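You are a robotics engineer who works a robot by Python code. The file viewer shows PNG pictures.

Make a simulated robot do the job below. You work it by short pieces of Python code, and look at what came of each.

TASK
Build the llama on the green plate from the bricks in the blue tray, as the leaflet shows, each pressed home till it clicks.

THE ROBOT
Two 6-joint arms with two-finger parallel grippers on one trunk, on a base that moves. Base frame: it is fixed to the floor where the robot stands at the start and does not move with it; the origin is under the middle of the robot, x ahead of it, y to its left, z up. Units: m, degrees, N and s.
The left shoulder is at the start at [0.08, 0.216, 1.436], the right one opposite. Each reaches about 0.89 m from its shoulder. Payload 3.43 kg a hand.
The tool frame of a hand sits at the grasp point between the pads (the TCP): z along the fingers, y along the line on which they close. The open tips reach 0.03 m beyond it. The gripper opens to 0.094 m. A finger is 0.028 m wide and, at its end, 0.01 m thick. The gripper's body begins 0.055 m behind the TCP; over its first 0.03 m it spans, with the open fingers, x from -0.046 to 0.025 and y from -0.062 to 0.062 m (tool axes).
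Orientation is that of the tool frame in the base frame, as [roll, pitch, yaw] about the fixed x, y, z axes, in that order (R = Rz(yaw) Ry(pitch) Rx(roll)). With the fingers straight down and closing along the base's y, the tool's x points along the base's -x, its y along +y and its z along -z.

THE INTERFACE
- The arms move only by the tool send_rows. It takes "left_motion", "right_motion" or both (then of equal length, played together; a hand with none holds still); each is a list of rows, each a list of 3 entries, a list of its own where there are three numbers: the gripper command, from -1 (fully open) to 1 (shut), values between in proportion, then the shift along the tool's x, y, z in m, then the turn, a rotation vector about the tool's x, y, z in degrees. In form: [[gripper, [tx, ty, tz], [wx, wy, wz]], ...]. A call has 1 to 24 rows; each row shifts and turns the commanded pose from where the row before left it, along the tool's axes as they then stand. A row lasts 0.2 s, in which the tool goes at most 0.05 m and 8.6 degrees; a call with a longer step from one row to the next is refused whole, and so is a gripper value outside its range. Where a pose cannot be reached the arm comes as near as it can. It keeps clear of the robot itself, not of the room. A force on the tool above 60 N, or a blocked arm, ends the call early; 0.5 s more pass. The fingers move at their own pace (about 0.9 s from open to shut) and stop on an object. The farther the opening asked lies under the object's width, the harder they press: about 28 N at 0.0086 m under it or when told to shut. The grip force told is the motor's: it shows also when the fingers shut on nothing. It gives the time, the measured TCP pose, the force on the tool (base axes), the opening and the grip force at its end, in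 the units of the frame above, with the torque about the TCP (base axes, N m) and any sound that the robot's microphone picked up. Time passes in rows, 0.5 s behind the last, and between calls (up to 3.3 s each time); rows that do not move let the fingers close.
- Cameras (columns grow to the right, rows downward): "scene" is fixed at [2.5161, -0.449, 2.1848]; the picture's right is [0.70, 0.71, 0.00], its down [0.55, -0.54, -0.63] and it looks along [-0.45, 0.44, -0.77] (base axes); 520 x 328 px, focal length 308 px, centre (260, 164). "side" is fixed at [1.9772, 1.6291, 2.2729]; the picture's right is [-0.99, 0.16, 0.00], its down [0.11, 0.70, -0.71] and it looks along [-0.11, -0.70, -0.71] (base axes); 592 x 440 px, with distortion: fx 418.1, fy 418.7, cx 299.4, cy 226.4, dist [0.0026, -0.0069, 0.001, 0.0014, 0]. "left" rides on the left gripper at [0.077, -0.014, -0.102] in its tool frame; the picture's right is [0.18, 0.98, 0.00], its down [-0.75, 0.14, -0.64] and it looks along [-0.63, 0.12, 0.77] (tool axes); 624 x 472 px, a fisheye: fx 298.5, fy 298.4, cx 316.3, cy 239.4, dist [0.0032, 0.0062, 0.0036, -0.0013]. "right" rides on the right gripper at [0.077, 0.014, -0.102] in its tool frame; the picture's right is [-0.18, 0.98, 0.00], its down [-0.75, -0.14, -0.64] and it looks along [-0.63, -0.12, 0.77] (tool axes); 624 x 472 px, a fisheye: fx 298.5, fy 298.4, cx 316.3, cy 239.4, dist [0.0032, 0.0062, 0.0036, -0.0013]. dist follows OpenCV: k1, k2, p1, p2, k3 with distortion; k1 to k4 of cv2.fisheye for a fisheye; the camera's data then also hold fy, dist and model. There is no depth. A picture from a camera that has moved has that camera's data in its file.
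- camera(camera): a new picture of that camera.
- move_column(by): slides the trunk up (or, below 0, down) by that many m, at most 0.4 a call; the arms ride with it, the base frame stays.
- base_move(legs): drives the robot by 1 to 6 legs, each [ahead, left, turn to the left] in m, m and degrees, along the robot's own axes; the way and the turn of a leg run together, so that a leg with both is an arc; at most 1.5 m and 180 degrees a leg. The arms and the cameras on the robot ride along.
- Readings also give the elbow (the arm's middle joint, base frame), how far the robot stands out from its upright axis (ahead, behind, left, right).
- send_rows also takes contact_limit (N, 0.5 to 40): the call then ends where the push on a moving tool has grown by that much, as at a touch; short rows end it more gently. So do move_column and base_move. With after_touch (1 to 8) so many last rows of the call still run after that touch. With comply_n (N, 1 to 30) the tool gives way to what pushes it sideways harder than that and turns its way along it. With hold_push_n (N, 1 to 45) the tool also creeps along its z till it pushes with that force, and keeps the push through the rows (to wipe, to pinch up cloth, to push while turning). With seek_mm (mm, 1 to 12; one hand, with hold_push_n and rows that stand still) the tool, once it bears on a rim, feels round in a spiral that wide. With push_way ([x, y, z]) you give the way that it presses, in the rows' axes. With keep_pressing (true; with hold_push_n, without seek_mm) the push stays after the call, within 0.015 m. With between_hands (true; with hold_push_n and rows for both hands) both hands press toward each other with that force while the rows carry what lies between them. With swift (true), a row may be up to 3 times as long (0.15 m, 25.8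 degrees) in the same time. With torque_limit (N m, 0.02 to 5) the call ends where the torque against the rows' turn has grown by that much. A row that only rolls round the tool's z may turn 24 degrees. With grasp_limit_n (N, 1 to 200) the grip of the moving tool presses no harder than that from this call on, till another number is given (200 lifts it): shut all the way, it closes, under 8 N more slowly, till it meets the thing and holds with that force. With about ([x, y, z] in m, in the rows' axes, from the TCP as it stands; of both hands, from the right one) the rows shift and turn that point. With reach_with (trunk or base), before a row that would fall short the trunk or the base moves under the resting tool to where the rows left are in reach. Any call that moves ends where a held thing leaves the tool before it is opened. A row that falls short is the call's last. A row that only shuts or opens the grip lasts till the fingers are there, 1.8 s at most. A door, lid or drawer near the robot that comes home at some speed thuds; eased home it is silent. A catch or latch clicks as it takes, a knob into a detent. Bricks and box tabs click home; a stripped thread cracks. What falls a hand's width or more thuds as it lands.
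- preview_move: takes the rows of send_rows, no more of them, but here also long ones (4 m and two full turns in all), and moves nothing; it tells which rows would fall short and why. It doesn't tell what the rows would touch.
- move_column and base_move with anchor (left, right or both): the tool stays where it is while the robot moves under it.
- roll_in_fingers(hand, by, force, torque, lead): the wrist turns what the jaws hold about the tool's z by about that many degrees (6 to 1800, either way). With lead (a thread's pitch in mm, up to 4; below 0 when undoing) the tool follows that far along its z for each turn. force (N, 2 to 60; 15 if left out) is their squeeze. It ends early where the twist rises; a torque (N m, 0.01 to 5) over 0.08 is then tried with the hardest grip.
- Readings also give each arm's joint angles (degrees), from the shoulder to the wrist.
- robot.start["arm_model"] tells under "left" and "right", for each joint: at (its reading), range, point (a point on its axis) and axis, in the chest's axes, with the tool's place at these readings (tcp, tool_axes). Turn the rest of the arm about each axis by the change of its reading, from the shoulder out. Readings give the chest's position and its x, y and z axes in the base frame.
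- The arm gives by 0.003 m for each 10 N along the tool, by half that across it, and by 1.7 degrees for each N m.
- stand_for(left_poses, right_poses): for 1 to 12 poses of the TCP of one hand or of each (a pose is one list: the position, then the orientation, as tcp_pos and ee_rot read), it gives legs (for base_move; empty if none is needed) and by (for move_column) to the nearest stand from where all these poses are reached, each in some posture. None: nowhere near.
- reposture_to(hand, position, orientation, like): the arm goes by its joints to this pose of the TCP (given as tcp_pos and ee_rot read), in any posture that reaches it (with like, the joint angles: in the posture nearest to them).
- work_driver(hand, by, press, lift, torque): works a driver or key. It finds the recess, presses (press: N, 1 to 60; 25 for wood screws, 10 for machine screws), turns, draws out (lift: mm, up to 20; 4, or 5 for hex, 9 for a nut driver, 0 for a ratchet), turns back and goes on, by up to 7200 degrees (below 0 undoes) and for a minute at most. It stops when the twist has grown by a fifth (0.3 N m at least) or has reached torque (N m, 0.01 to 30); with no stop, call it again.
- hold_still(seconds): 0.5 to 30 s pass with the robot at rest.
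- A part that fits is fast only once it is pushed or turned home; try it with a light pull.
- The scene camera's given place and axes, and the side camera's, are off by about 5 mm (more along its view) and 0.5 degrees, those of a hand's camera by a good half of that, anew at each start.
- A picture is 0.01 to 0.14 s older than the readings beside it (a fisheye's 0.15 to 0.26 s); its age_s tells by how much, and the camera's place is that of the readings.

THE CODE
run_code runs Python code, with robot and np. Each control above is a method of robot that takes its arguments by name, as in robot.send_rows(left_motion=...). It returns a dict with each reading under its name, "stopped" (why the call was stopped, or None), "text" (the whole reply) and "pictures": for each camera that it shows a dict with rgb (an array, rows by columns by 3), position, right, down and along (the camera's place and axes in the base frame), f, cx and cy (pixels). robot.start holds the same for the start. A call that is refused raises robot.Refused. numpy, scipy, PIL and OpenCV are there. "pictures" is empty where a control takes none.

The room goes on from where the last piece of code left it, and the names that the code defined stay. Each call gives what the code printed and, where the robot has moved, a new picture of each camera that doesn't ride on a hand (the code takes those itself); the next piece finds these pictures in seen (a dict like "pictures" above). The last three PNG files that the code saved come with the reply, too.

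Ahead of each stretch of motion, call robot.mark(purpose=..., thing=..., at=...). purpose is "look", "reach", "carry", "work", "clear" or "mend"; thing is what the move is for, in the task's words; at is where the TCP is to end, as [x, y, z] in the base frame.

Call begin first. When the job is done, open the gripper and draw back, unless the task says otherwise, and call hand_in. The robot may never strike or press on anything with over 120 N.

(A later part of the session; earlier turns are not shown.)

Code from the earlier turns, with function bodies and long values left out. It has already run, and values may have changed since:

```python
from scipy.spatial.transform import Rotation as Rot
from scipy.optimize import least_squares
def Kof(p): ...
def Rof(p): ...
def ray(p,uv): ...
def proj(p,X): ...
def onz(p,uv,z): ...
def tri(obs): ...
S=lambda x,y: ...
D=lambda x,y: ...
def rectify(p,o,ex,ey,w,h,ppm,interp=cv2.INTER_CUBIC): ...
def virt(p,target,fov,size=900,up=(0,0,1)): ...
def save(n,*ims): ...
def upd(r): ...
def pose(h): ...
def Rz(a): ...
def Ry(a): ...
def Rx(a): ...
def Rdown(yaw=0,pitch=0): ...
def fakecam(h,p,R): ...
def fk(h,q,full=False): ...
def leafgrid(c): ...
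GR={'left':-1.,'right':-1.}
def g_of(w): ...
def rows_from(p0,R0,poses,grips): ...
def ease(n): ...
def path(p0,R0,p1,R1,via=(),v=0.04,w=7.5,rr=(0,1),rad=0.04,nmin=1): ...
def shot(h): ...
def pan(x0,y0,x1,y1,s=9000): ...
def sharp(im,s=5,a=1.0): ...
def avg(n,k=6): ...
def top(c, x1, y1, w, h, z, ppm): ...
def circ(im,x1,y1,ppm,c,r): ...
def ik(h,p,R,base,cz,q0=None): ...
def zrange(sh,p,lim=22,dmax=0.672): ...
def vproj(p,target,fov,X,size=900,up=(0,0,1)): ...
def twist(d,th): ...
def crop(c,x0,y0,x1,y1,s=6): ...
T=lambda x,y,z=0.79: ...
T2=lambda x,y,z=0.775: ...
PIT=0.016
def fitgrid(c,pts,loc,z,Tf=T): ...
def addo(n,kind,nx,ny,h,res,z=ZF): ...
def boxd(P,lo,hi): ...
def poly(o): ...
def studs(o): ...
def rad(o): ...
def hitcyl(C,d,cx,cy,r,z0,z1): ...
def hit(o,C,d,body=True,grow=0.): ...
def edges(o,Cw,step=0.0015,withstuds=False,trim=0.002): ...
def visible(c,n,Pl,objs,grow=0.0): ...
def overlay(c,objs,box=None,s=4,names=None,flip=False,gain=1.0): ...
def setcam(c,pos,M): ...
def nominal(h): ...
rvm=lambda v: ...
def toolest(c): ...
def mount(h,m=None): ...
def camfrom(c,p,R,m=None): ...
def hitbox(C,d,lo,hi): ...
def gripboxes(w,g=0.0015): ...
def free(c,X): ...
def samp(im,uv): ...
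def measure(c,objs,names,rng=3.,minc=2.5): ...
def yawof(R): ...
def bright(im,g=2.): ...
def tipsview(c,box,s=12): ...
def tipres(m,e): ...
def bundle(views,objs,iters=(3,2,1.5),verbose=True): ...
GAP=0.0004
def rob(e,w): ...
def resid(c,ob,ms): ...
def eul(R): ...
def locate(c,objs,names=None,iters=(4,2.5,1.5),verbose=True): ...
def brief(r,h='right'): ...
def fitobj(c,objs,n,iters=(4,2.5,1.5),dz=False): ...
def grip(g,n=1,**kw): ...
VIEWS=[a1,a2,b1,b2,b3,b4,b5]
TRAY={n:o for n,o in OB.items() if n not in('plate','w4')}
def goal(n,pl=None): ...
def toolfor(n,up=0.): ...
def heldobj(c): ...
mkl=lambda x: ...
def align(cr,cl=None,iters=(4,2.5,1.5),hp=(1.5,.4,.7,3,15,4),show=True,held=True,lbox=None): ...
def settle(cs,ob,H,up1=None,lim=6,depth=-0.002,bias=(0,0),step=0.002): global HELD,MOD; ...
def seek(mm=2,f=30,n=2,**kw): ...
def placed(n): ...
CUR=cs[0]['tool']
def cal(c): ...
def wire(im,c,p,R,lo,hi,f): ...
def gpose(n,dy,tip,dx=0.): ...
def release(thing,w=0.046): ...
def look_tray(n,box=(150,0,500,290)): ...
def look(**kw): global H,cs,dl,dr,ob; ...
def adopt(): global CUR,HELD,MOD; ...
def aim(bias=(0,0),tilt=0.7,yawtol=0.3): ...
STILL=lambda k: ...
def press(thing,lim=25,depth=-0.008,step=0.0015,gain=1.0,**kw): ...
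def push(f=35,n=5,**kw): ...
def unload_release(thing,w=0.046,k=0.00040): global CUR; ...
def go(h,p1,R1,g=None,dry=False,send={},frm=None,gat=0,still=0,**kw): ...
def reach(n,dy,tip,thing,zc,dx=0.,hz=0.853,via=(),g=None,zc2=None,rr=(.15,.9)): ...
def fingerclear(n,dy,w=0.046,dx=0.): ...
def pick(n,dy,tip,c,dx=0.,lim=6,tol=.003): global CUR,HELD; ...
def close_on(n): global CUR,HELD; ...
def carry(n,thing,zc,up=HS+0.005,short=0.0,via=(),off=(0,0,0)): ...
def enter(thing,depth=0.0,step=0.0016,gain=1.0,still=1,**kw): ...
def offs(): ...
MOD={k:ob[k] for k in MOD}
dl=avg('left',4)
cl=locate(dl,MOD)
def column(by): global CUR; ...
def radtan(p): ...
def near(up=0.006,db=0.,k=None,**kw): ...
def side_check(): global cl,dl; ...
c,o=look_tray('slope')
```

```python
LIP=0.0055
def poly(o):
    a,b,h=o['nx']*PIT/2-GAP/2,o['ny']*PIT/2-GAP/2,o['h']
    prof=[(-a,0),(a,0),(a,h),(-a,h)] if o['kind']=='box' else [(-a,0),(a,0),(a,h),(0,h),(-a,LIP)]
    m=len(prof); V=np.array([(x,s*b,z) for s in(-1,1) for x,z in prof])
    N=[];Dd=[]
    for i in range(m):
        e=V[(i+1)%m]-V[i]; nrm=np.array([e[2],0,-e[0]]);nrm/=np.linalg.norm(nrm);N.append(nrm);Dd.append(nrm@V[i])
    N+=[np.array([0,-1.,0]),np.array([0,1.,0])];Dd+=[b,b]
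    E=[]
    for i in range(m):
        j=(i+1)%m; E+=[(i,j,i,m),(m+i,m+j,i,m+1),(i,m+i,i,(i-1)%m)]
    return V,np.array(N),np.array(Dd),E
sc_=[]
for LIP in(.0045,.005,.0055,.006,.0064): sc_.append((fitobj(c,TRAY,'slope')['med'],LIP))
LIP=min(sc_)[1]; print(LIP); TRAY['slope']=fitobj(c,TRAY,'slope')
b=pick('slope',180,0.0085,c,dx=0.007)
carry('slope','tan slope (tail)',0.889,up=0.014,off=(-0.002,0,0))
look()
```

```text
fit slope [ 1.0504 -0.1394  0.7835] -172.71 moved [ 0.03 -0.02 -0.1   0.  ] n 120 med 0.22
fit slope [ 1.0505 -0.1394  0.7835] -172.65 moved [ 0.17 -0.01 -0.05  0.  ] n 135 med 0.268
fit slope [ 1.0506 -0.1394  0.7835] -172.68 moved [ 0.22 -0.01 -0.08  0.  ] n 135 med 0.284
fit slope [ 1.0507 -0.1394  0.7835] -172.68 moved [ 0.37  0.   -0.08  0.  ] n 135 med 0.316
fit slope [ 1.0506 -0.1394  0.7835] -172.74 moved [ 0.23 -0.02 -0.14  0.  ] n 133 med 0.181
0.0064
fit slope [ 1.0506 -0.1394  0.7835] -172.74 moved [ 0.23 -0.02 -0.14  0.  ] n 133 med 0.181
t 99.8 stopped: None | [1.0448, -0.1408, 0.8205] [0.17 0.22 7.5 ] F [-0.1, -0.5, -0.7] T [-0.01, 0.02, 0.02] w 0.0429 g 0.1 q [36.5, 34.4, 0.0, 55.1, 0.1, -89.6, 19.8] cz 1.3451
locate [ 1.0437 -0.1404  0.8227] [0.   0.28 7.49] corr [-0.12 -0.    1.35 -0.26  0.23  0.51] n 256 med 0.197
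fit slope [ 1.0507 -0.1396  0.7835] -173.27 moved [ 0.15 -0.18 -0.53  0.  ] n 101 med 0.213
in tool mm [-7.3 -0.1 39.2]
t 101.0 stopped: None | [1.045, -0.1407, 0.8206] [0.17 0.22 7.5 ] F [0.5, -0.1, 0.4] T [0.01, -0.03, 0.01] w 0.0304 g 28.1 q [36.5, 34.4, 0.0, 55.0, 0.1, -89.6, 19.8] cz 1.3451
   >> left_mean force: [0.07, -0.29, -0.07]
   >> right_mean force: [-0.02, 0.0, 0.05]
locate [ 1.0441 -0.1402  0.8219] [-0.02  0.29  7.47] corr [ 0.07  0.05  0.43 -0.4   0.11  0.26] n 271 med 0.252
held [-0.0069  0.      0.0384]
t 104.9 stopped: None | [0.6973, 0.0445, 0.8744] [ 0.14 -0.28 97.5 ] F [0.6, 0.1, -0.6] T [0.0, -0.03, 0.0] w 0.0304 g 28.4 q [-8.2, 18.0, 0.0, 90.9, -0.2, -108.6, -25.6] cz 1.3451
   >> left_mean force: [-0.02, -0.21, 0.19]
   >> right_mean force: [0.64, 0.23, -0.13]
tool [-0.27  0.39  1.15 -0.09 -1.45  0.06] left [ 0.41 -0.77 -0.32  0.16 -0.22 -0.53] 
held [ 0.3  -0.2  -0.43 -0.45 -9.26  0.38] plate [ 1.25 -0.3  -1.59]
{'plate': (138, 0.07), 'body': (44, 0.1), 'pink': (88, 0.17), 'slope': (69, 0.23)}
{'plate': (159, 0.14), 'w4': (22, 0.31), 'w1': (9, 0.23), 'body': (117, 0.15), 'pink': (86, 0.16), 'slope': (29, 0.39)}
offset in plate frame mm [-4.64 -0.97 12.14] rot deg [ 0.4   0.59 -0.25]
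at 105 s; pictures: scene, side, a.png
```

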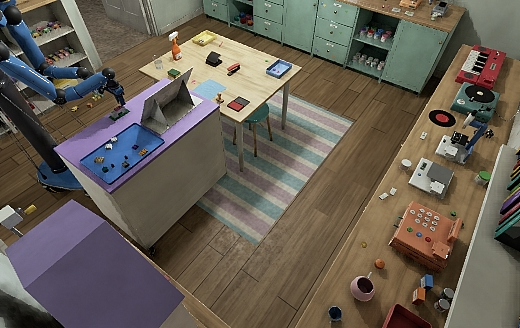

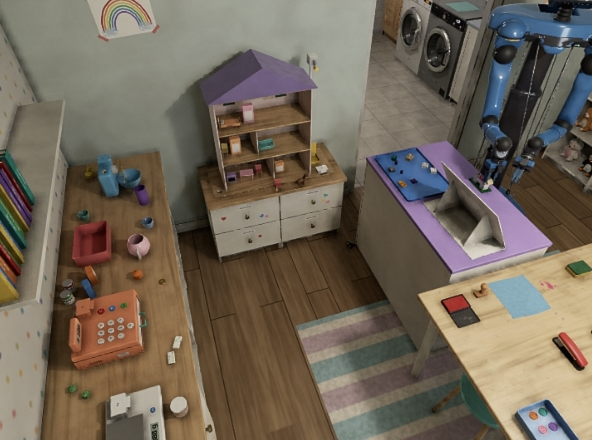

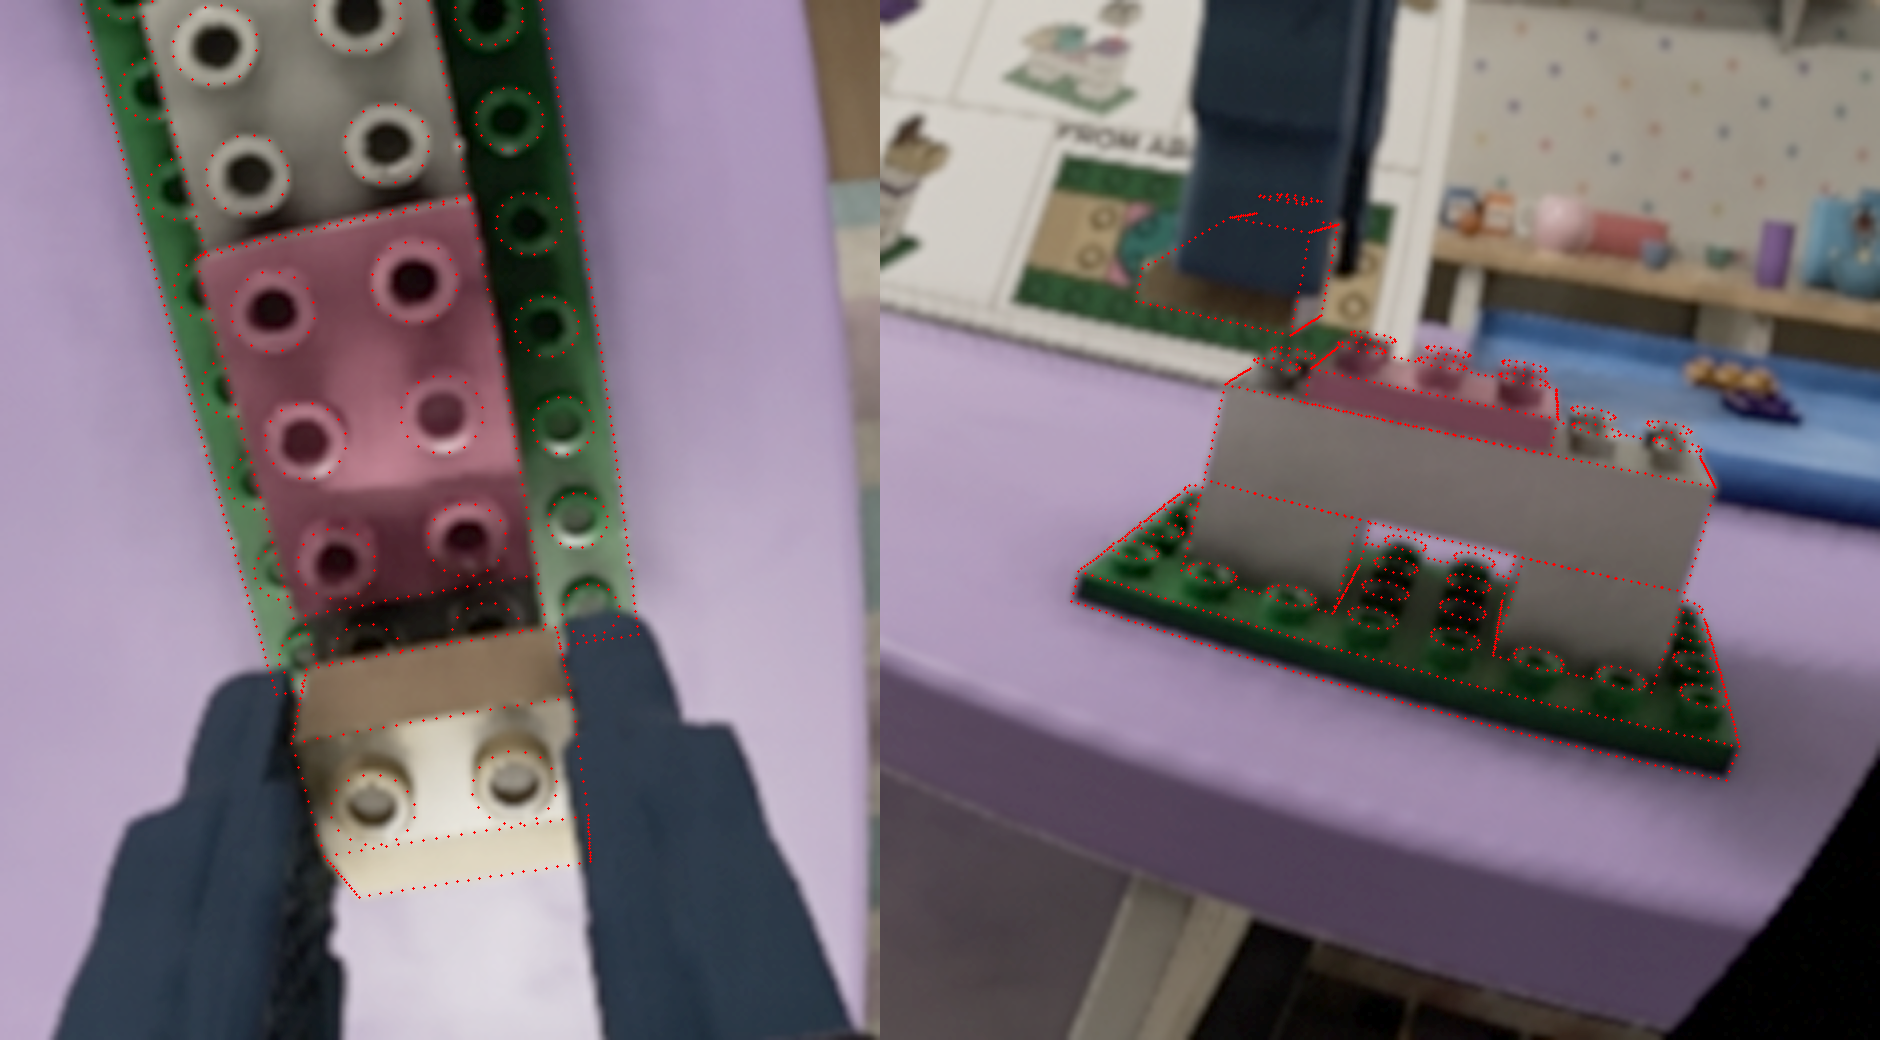

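```python
near(0.0056,bias=(-0.0016,0),tilt=1.0,yawtol=.6); look()
```

```text
need rad,tan mm -2.31 -2.19
t 106.2 stopped: None | [0.6986, 0.042, 0.8684] [ 0.14 -0.28 97.5 ] F [-0.3, 0.7, 0.0] T [0.0, 0.02, -0.02] w 0.0304 g 28.1 q [-7.9, 17.5, 0.0, 90.6, -0.2, -107.8, -25.9] cz 1.3451
   >> left_mean force: [-0.36, 0.0, 0.02]
   >> right_mean force: [0.31, -0.27, -0.32]
tool [-0.31  0.33  0.94 -0.06 -1.64  0.05] left [ 0.64 -0.71 -0.23  0.42 -0.41 -0.46] 
held [ 0.06 -0.03 -0.09 -0.06  0.51  0.01] plate [0.02 0.36 0.68]
{'plate': (134, 0.08), 'body': (43, 0.1), 'pink': (77, 0.17), 'slope': (69, 0.19)}
{'plate': (161, 0.14), 'w4': (24, 0.4), 'w1': (10, 0.25), 'body': (127, 0.19), 'pink': (85, 0.17), 'slope': (28, 0.32)}
offset in plate frame mm [-1.24  0.31  6.18] rot deg [ 0.37  0.59 -0.31]
at 106 s; pictures: scene, side, a.png
```

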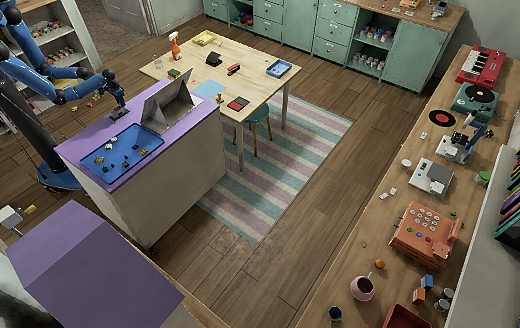

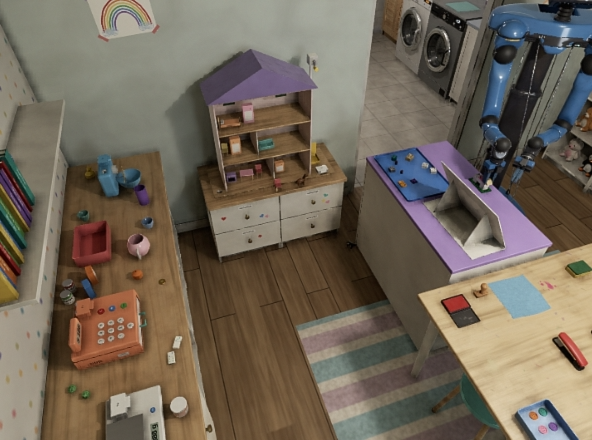

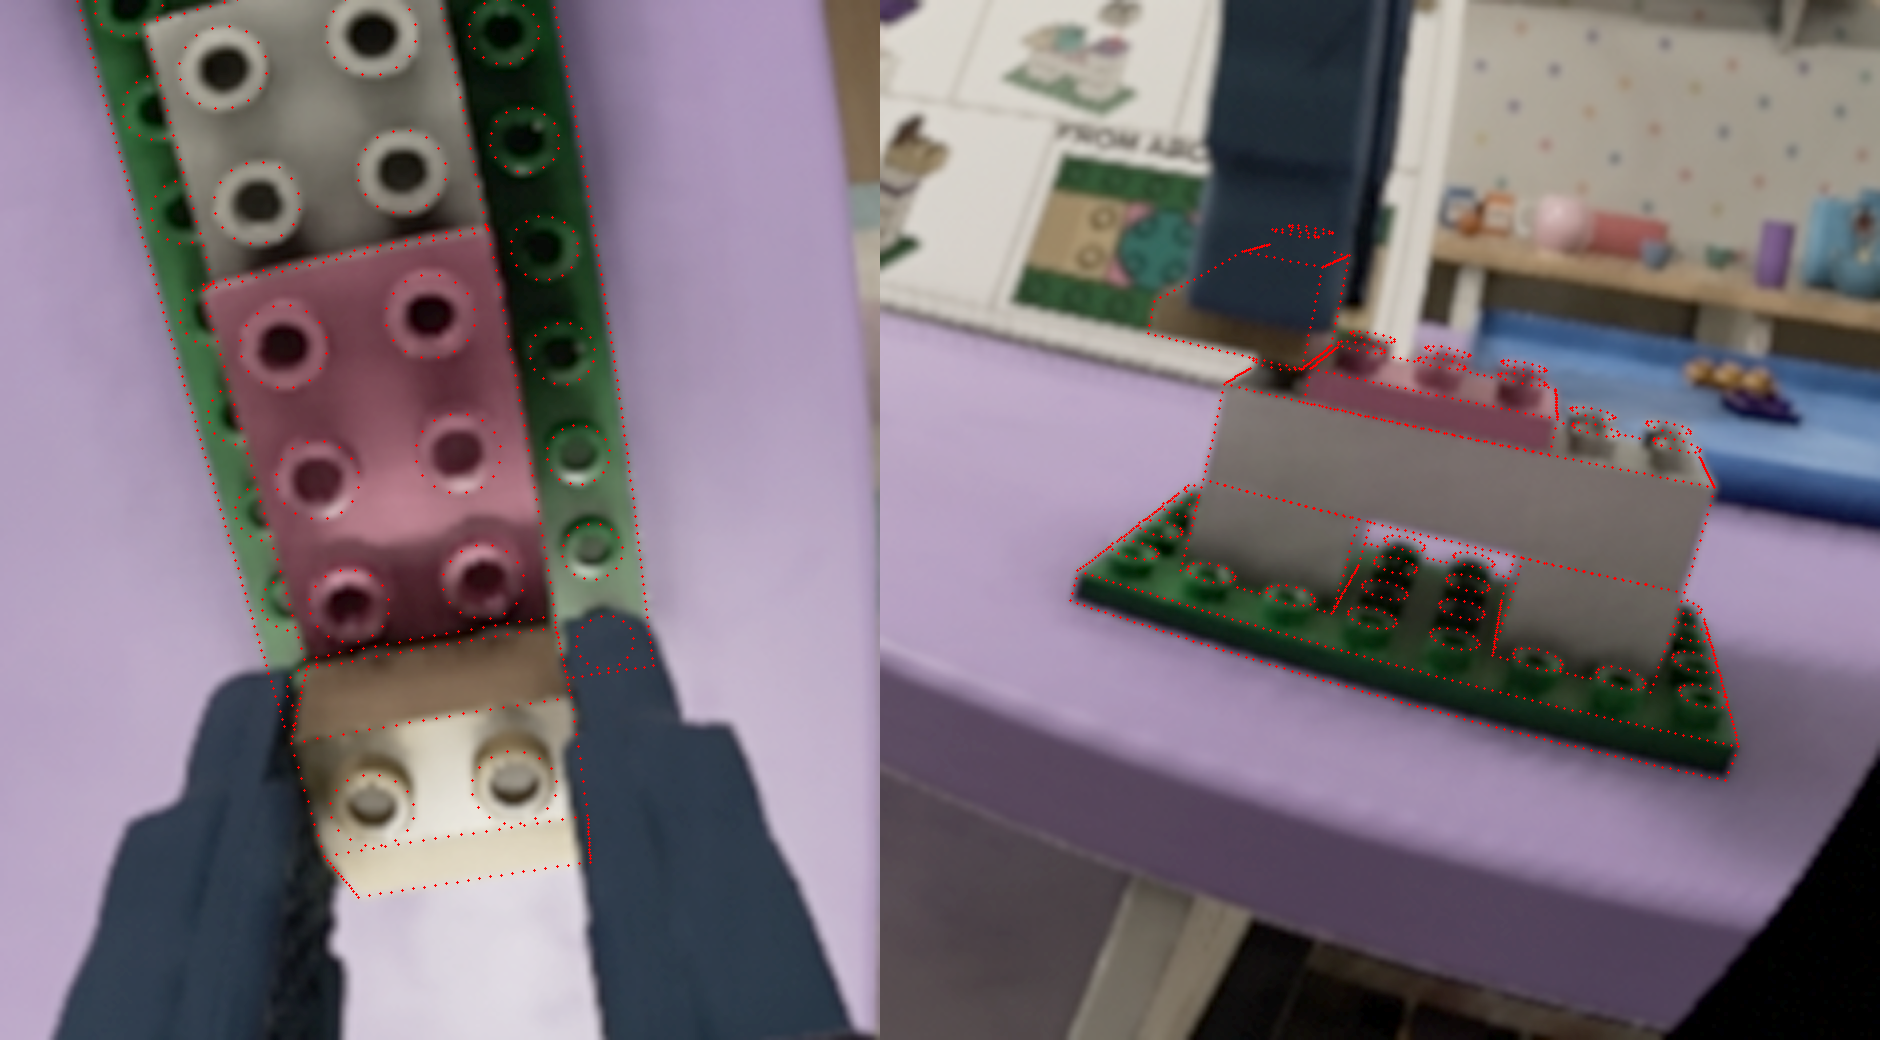

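```python
near(0.0049,tilt=1.0,yawtol=.6); look()
```

```text
need rad,tan mm -1.25 -0.27
t 107.1 stopped: None | [0.6982, 0.0403, 0.8672] [ 0.14 -0.28 97.5 ] F [-0.4, -0.2, -0.7] T [0.04, -0.02, 0.0] w 0.0304 g 28.5 q [-7.9, 17.1, 0.0, 91.0, -0.2, -107.9, -25.9] cz 1.3451
   >> left_mean force: [0.26, -0.34, -0.45]
   >> right_mean force: [-0.07, -0.22, -0.29]
tool [-0.22  0.22  1.04 -0.06 -1.69  0.08] left [ 0.46 -0.42 -0.27  0.55 -0.43 -0.31] 
held [ 0.14  0.02 -0.19 -0.02  1.46  0.06] plate [-0.21 -0.18 -1.91]
{'plate': (134, 0.08), 'body': (47, 0.12), 'pink': (83, 0.16), 'slope': (63, 0.19)}
{'plate': (162, 0.15), 'w4': (23, 0.39), 'w1': (9, 0.14), 'body': (118, 0.17), 'pink': (82, 0.14), 'slope': (23, 0.42)}
offset in plate frame mm [ 0.   -0.76  5.82] rot deg [ 0.38  0.51 -0.19]
at 107 s; pictures: scene, side, a.png
```

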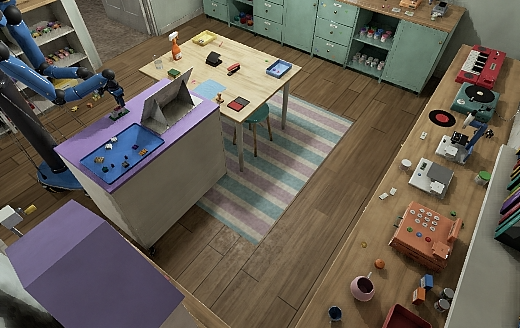

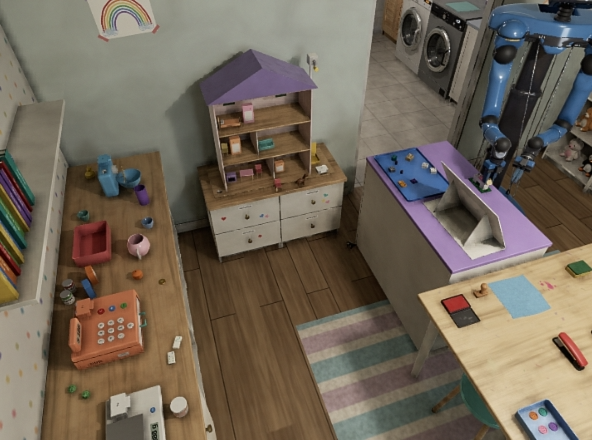

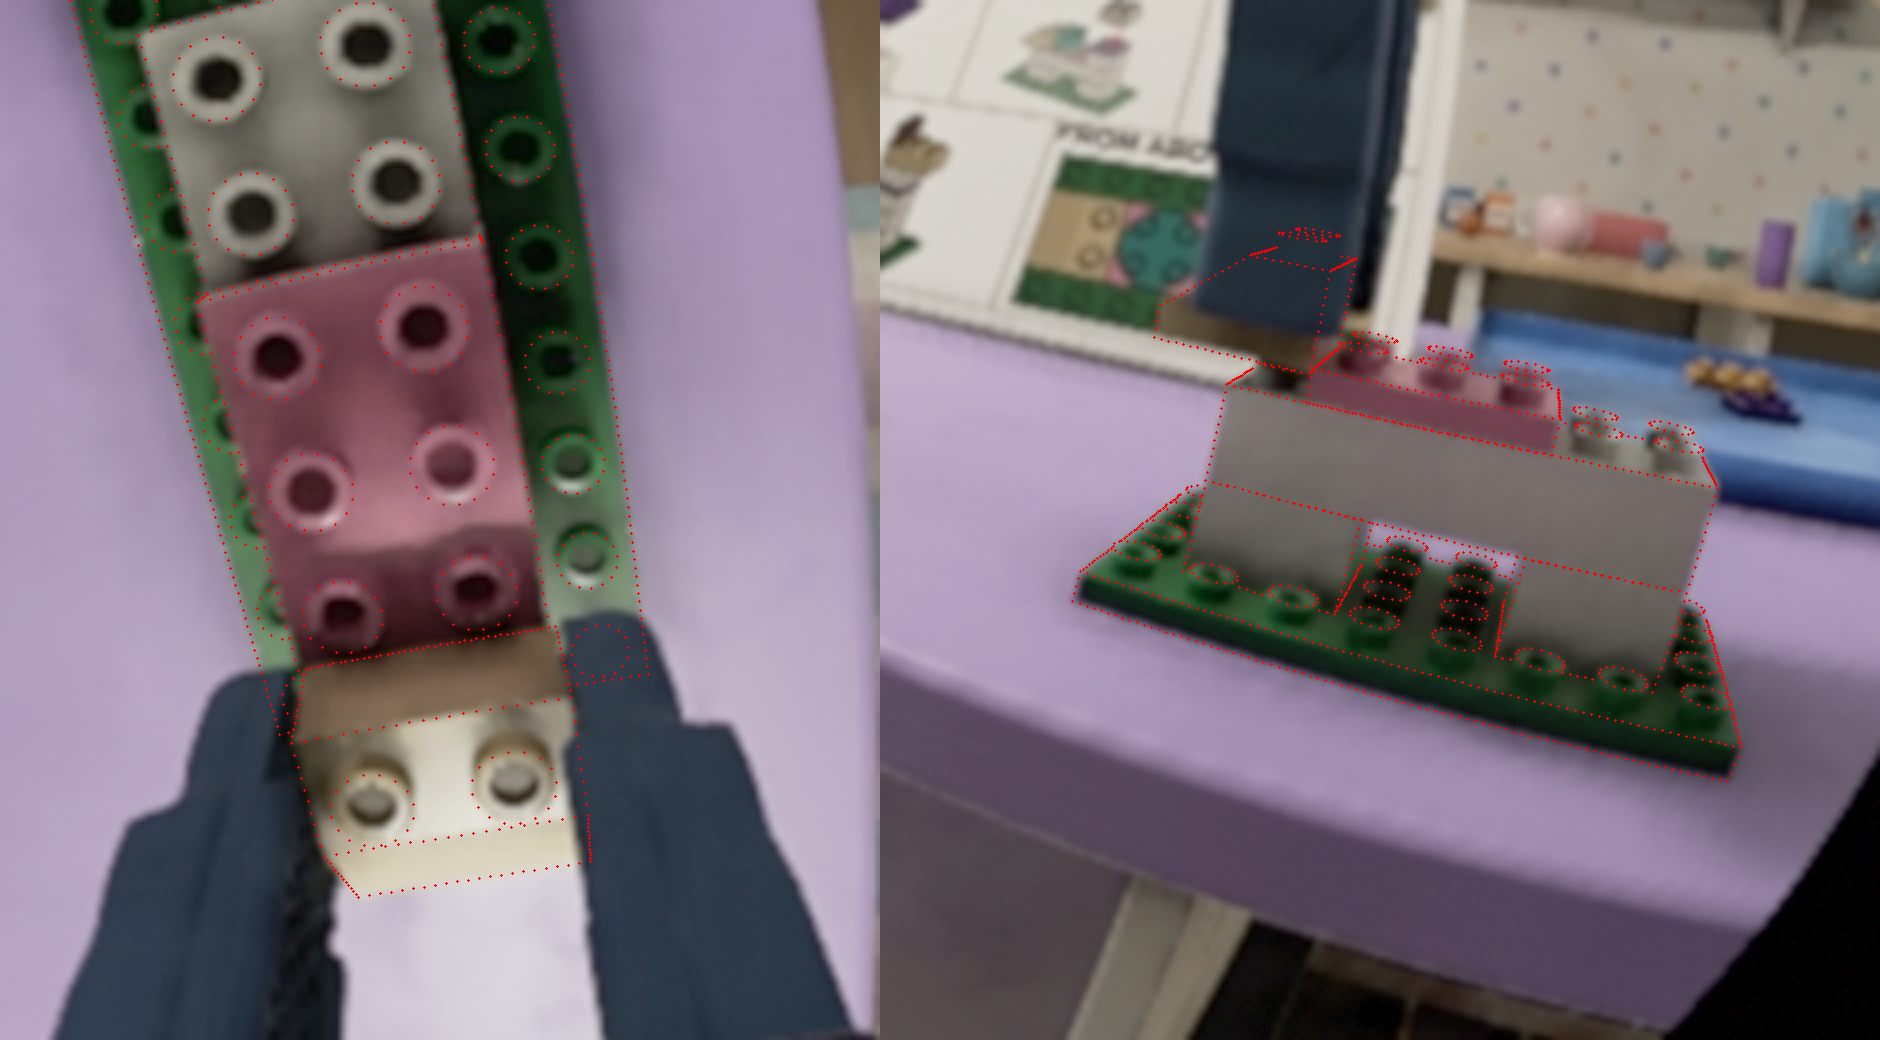

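```python
r=enter('tan slope (tail)',tilt=1.0,yawtol=.6,gain=1.2); look()
if np.hypot(*offs()[:2])<0.7 and offs()[2]<4.8:
    adopt(); r=push(30,5); look(hp=(1.5,.4,3,10,30,4))
```

```text
t 108.4 stopped: None | [0.6978, 0.0403, 0.8651] [ 0.26 -0.47 97.5 ] F [0.5, -1.0, 4.8] T [-0.05, -0.05, 0.01] w 0.0304 g 27.6 q [-7.9, 17.1, 0.0, 90.4, -0.3, -107.2, -25.9] cz 1.3451
tool [-0.01  0.29  0.87 -0.21 -1.16  0.11] left [ 0.09 -0.52 -0.12  0.53 -0.24 -0.43] 
held [ 0.07  0.01 -0.05  0.15  0.77 -0.28] plate [-0.63 -0.53 -4.31]
{'plate': (130, 0.08), 'body': (44, 0.1), 'pink': (82, 0.21), 'slope': (49, 0.22)}
{'plate': (158, 0.15), 'w4': (18, 0.23), 'w1': (9, 0.27), 'body': (111, 0.21), 'pink': (79, 0.13), 'slope': (22, 0.11)}
offset in plate frame mm [-0.22  0.03  3.02] rot deg [0.53 0.52 0.07]
t 109.6 stopped: None | [0.6986, 0.0404, 0.8622] [ 0.57 -0.53 97.3 ] F [0.7, -5.2, 28.4] T [-0.1, 0.01, -0.02] w 0.0307 g 28.3 q [-7.8, 17.2, 0.0, 89.3, -0.3, -105.9, -25.9] cz 1.3451
   >> left_mean force: [-0.11, 0.04, 0.23]
   >> right_mean force: [0.76, -3.32, 20.55]
   >> heard: click
tool [-0.31  0.05  0.59  0.04 -1.96  0.16] left [ 0.59 -0.13  0.54  1.09 -0.41 -0.31] 
held [-0.82 -0.22  0.97 -1.64  4.03 -0.28] plate [ 0.4   0.23 -1.  ]
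{'plate': (127, 0.06), 'body': (42, 0.12), 'pink': (74, 0.21), 'slope': (47, 0.17)}
{'plate': (163, 0.11), 'w4': (28, 0.47), 'w1': (9, 0.13), 'body': (124, 0.2), 'pink': (78, 0.16), 'slope': (16, 0.28)}
offset in plate frame mm [-1.34  0.41 -1.39] rot deg [0.61 0.62 0.03]
at 110 s; pictures: scene, side, a.png
```

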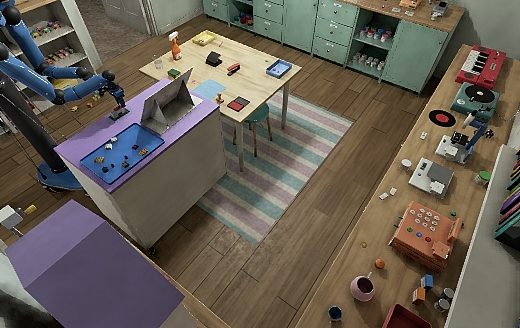

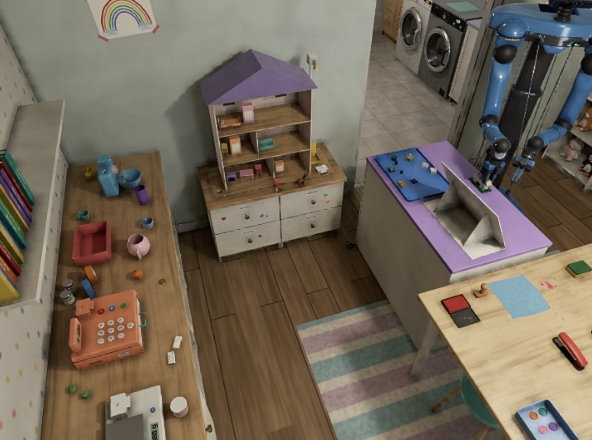

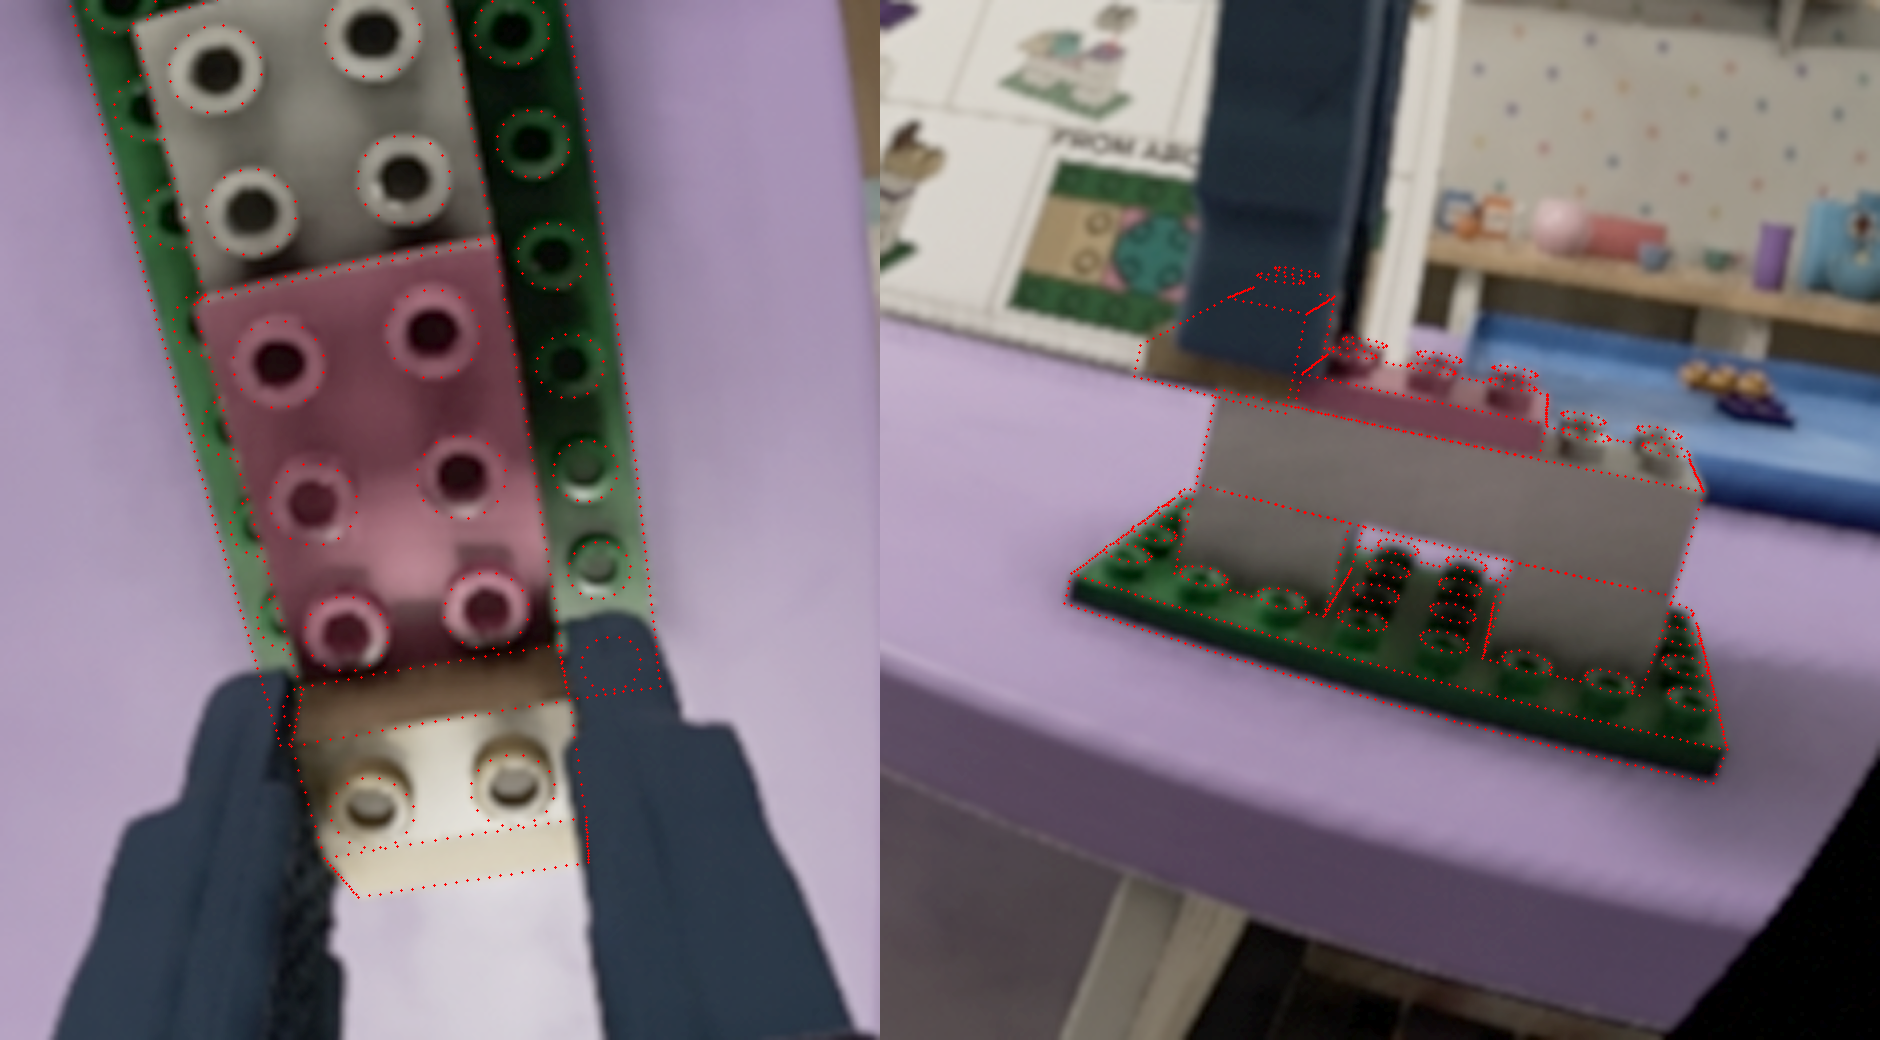

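```python
adopt(); placed('slope')
unload_release('tan slope (tail)',w=0.044)
reach('teal',90,0.006,'teal round brick',0.893)
c,o=look_tray('teal'); side_check()
```

```text
t 110.2 stopped: None | [0.6982, 0.0408, 0.8614] [ 0.26 -0.47 97.5 ] F [1.5, 0.8, 5.0] T [0.02, -0.06, -0.02] w 0.0305 g 28.2 q [-7.9, 17.1, 0.0, 89.8, -0.3, -106.5, -25.9] cz 1.3447
t 111.1 stopped: None | [0.6979, 0.0402, 0.8607] [ 0.01 -0.1  97.5 ] F [1.3, -0.9, 0.6] T [0.03, -0.03, 0.03] w 0.0444 g 0.0 q [-7.9, 17.2, 0.0, 89.7, -0.2, -106.8, -25.9] cz 1.3453
t 114.7 stopped: None | [1.1009, -0.3, 0.8533] [  0.13  -0.15 131.6 ] F [0.3, -1.6, -0.1] T [-0.01, 0.0, 0.02] w 0.0444 g 0.0 q [54.2, 34.3, 0.0, 61.0, 0.2, -95.1, -121.9] cz 1.3454
locate [ 1.0992 -0.2998  0.8537] [  0.11  -0.14 131.58] corr [-1.84  0.33  0.16  0.1   0.29 -0.09] n 53 med 0.332
fit teal [ 1.1034 -0.302   0.7835] 41.54 moved [ 1.57 -1.55  0.18 -0.  ] n 59 med 0.66
in tool mm [ 4.4 -1.5 70.3]
locate [0.5568 0.0611 0.8653] [ 32.57 -36.91  41.2 ] corr [ 1.86 -0.73 -0.04  0.33 -0.07 -0.12] n 493 med 0.221
at 115 s; pictures: scene, side, a.png, b.png
```

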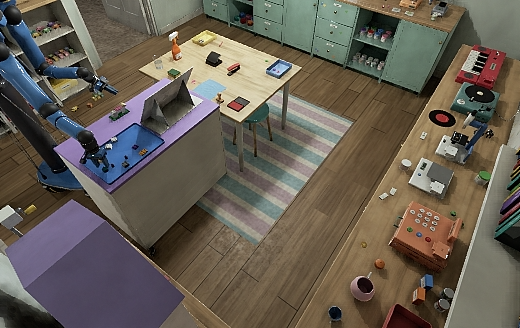

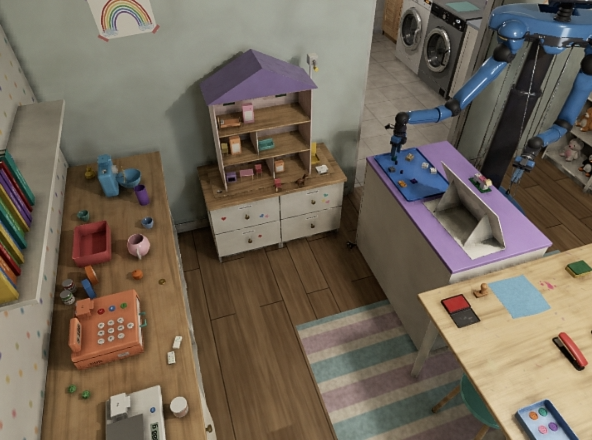

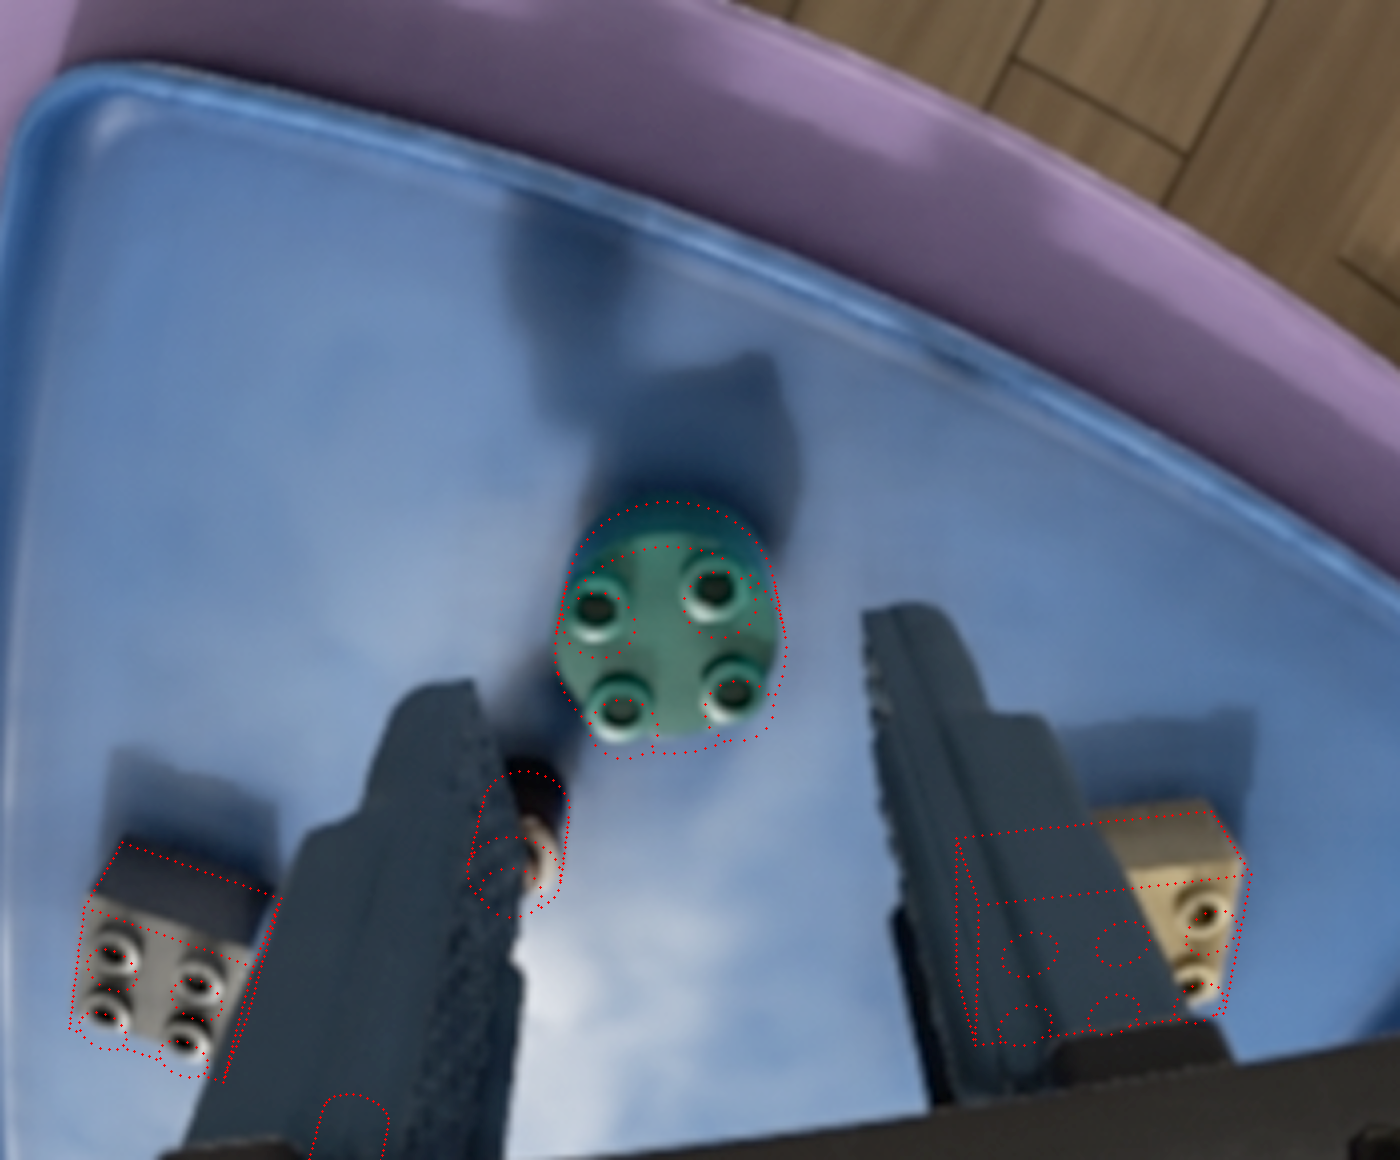

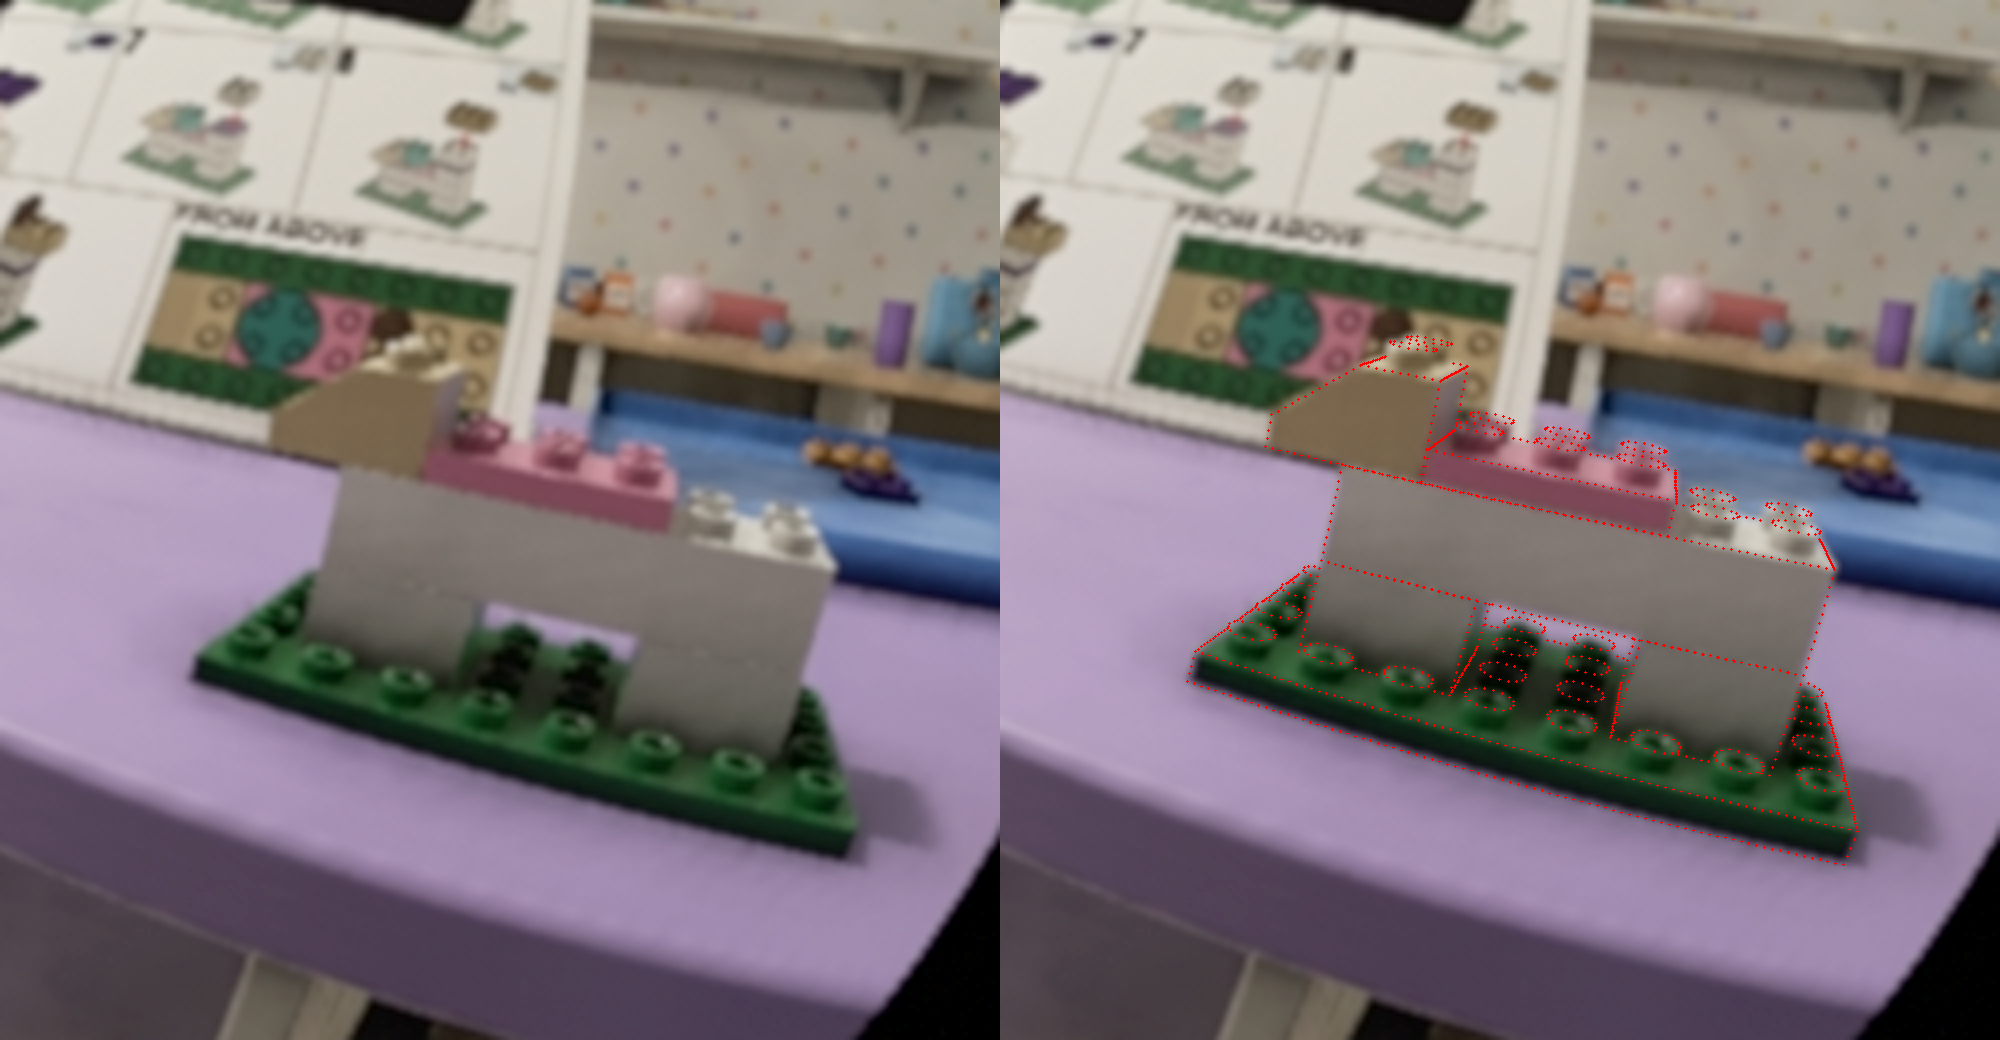

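```python
def locate(c,objs,names=None,iters=(6,4,2.5,1.5),verbose=True,sp=2.):
    p0,R0=toolest(c); x=np.zeros(6); names=names or list(objs)
    mk=lambda x:camfrom(c,p0+x[:3]/1000,rvm(x[3:]/1000)@R0)
    for rng in iters:
        ms=measure(mk(x),objs,names,rng)
        if not ms: print('locate: nothing seen'); return mk(x)
        k=max(1,rng/1.5)
        def f(x):
            e,w=resid(mk(x),objs,ms); return np.r_[rob(e/k,w*np.sqrt(k)),x/[sp,sp,sp,1.5,1.5,1.5]]
        x=least_squares(f,x).x
    c2=mk(x); e,w=resid(c2,objs,ms)
    if verbose: print('locate',c2['tool'][0],eul(c2['tool'][1]),'corr',x.round(2),'n',len(e),'med',np.median(abs(e)).round(3))
    return c2
def look_tray(n,box=(150,0,500,290)):
    b=avg('right',4); b['use']=list(TRAY); VIEWS.append(b)
    c=locate(b,TRAY); o=fitobj(c,TRAY,n)
    if o['med']<.45 and o['cnt']>25: TRAY[n]=o
    p,R=c['tool']; print('in tool mm',(R.T@(o['p']-p)*1000).round(1))
    save('a.png',overlay(c,TRAY,box,4,gain=1.3)); return c,o
c,o=look_tray('teal')
```

```text
locate [ 1.0983 -0.2993  0.8565] [  0.11  -0.14 131.57] corr [-2.75  0.87  2.95 -0.06  0.2  -0.26] n 128 med 0.195
fit teal [ 1.1019 -0.3005  0.7835] 41.77 moved [ 0.05 -0.06  0.41 -0.  ] n 57 med 0.282
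in tool mm [ 3.3 -1.7 73.1]
at 115 s; pictures: a.png
```

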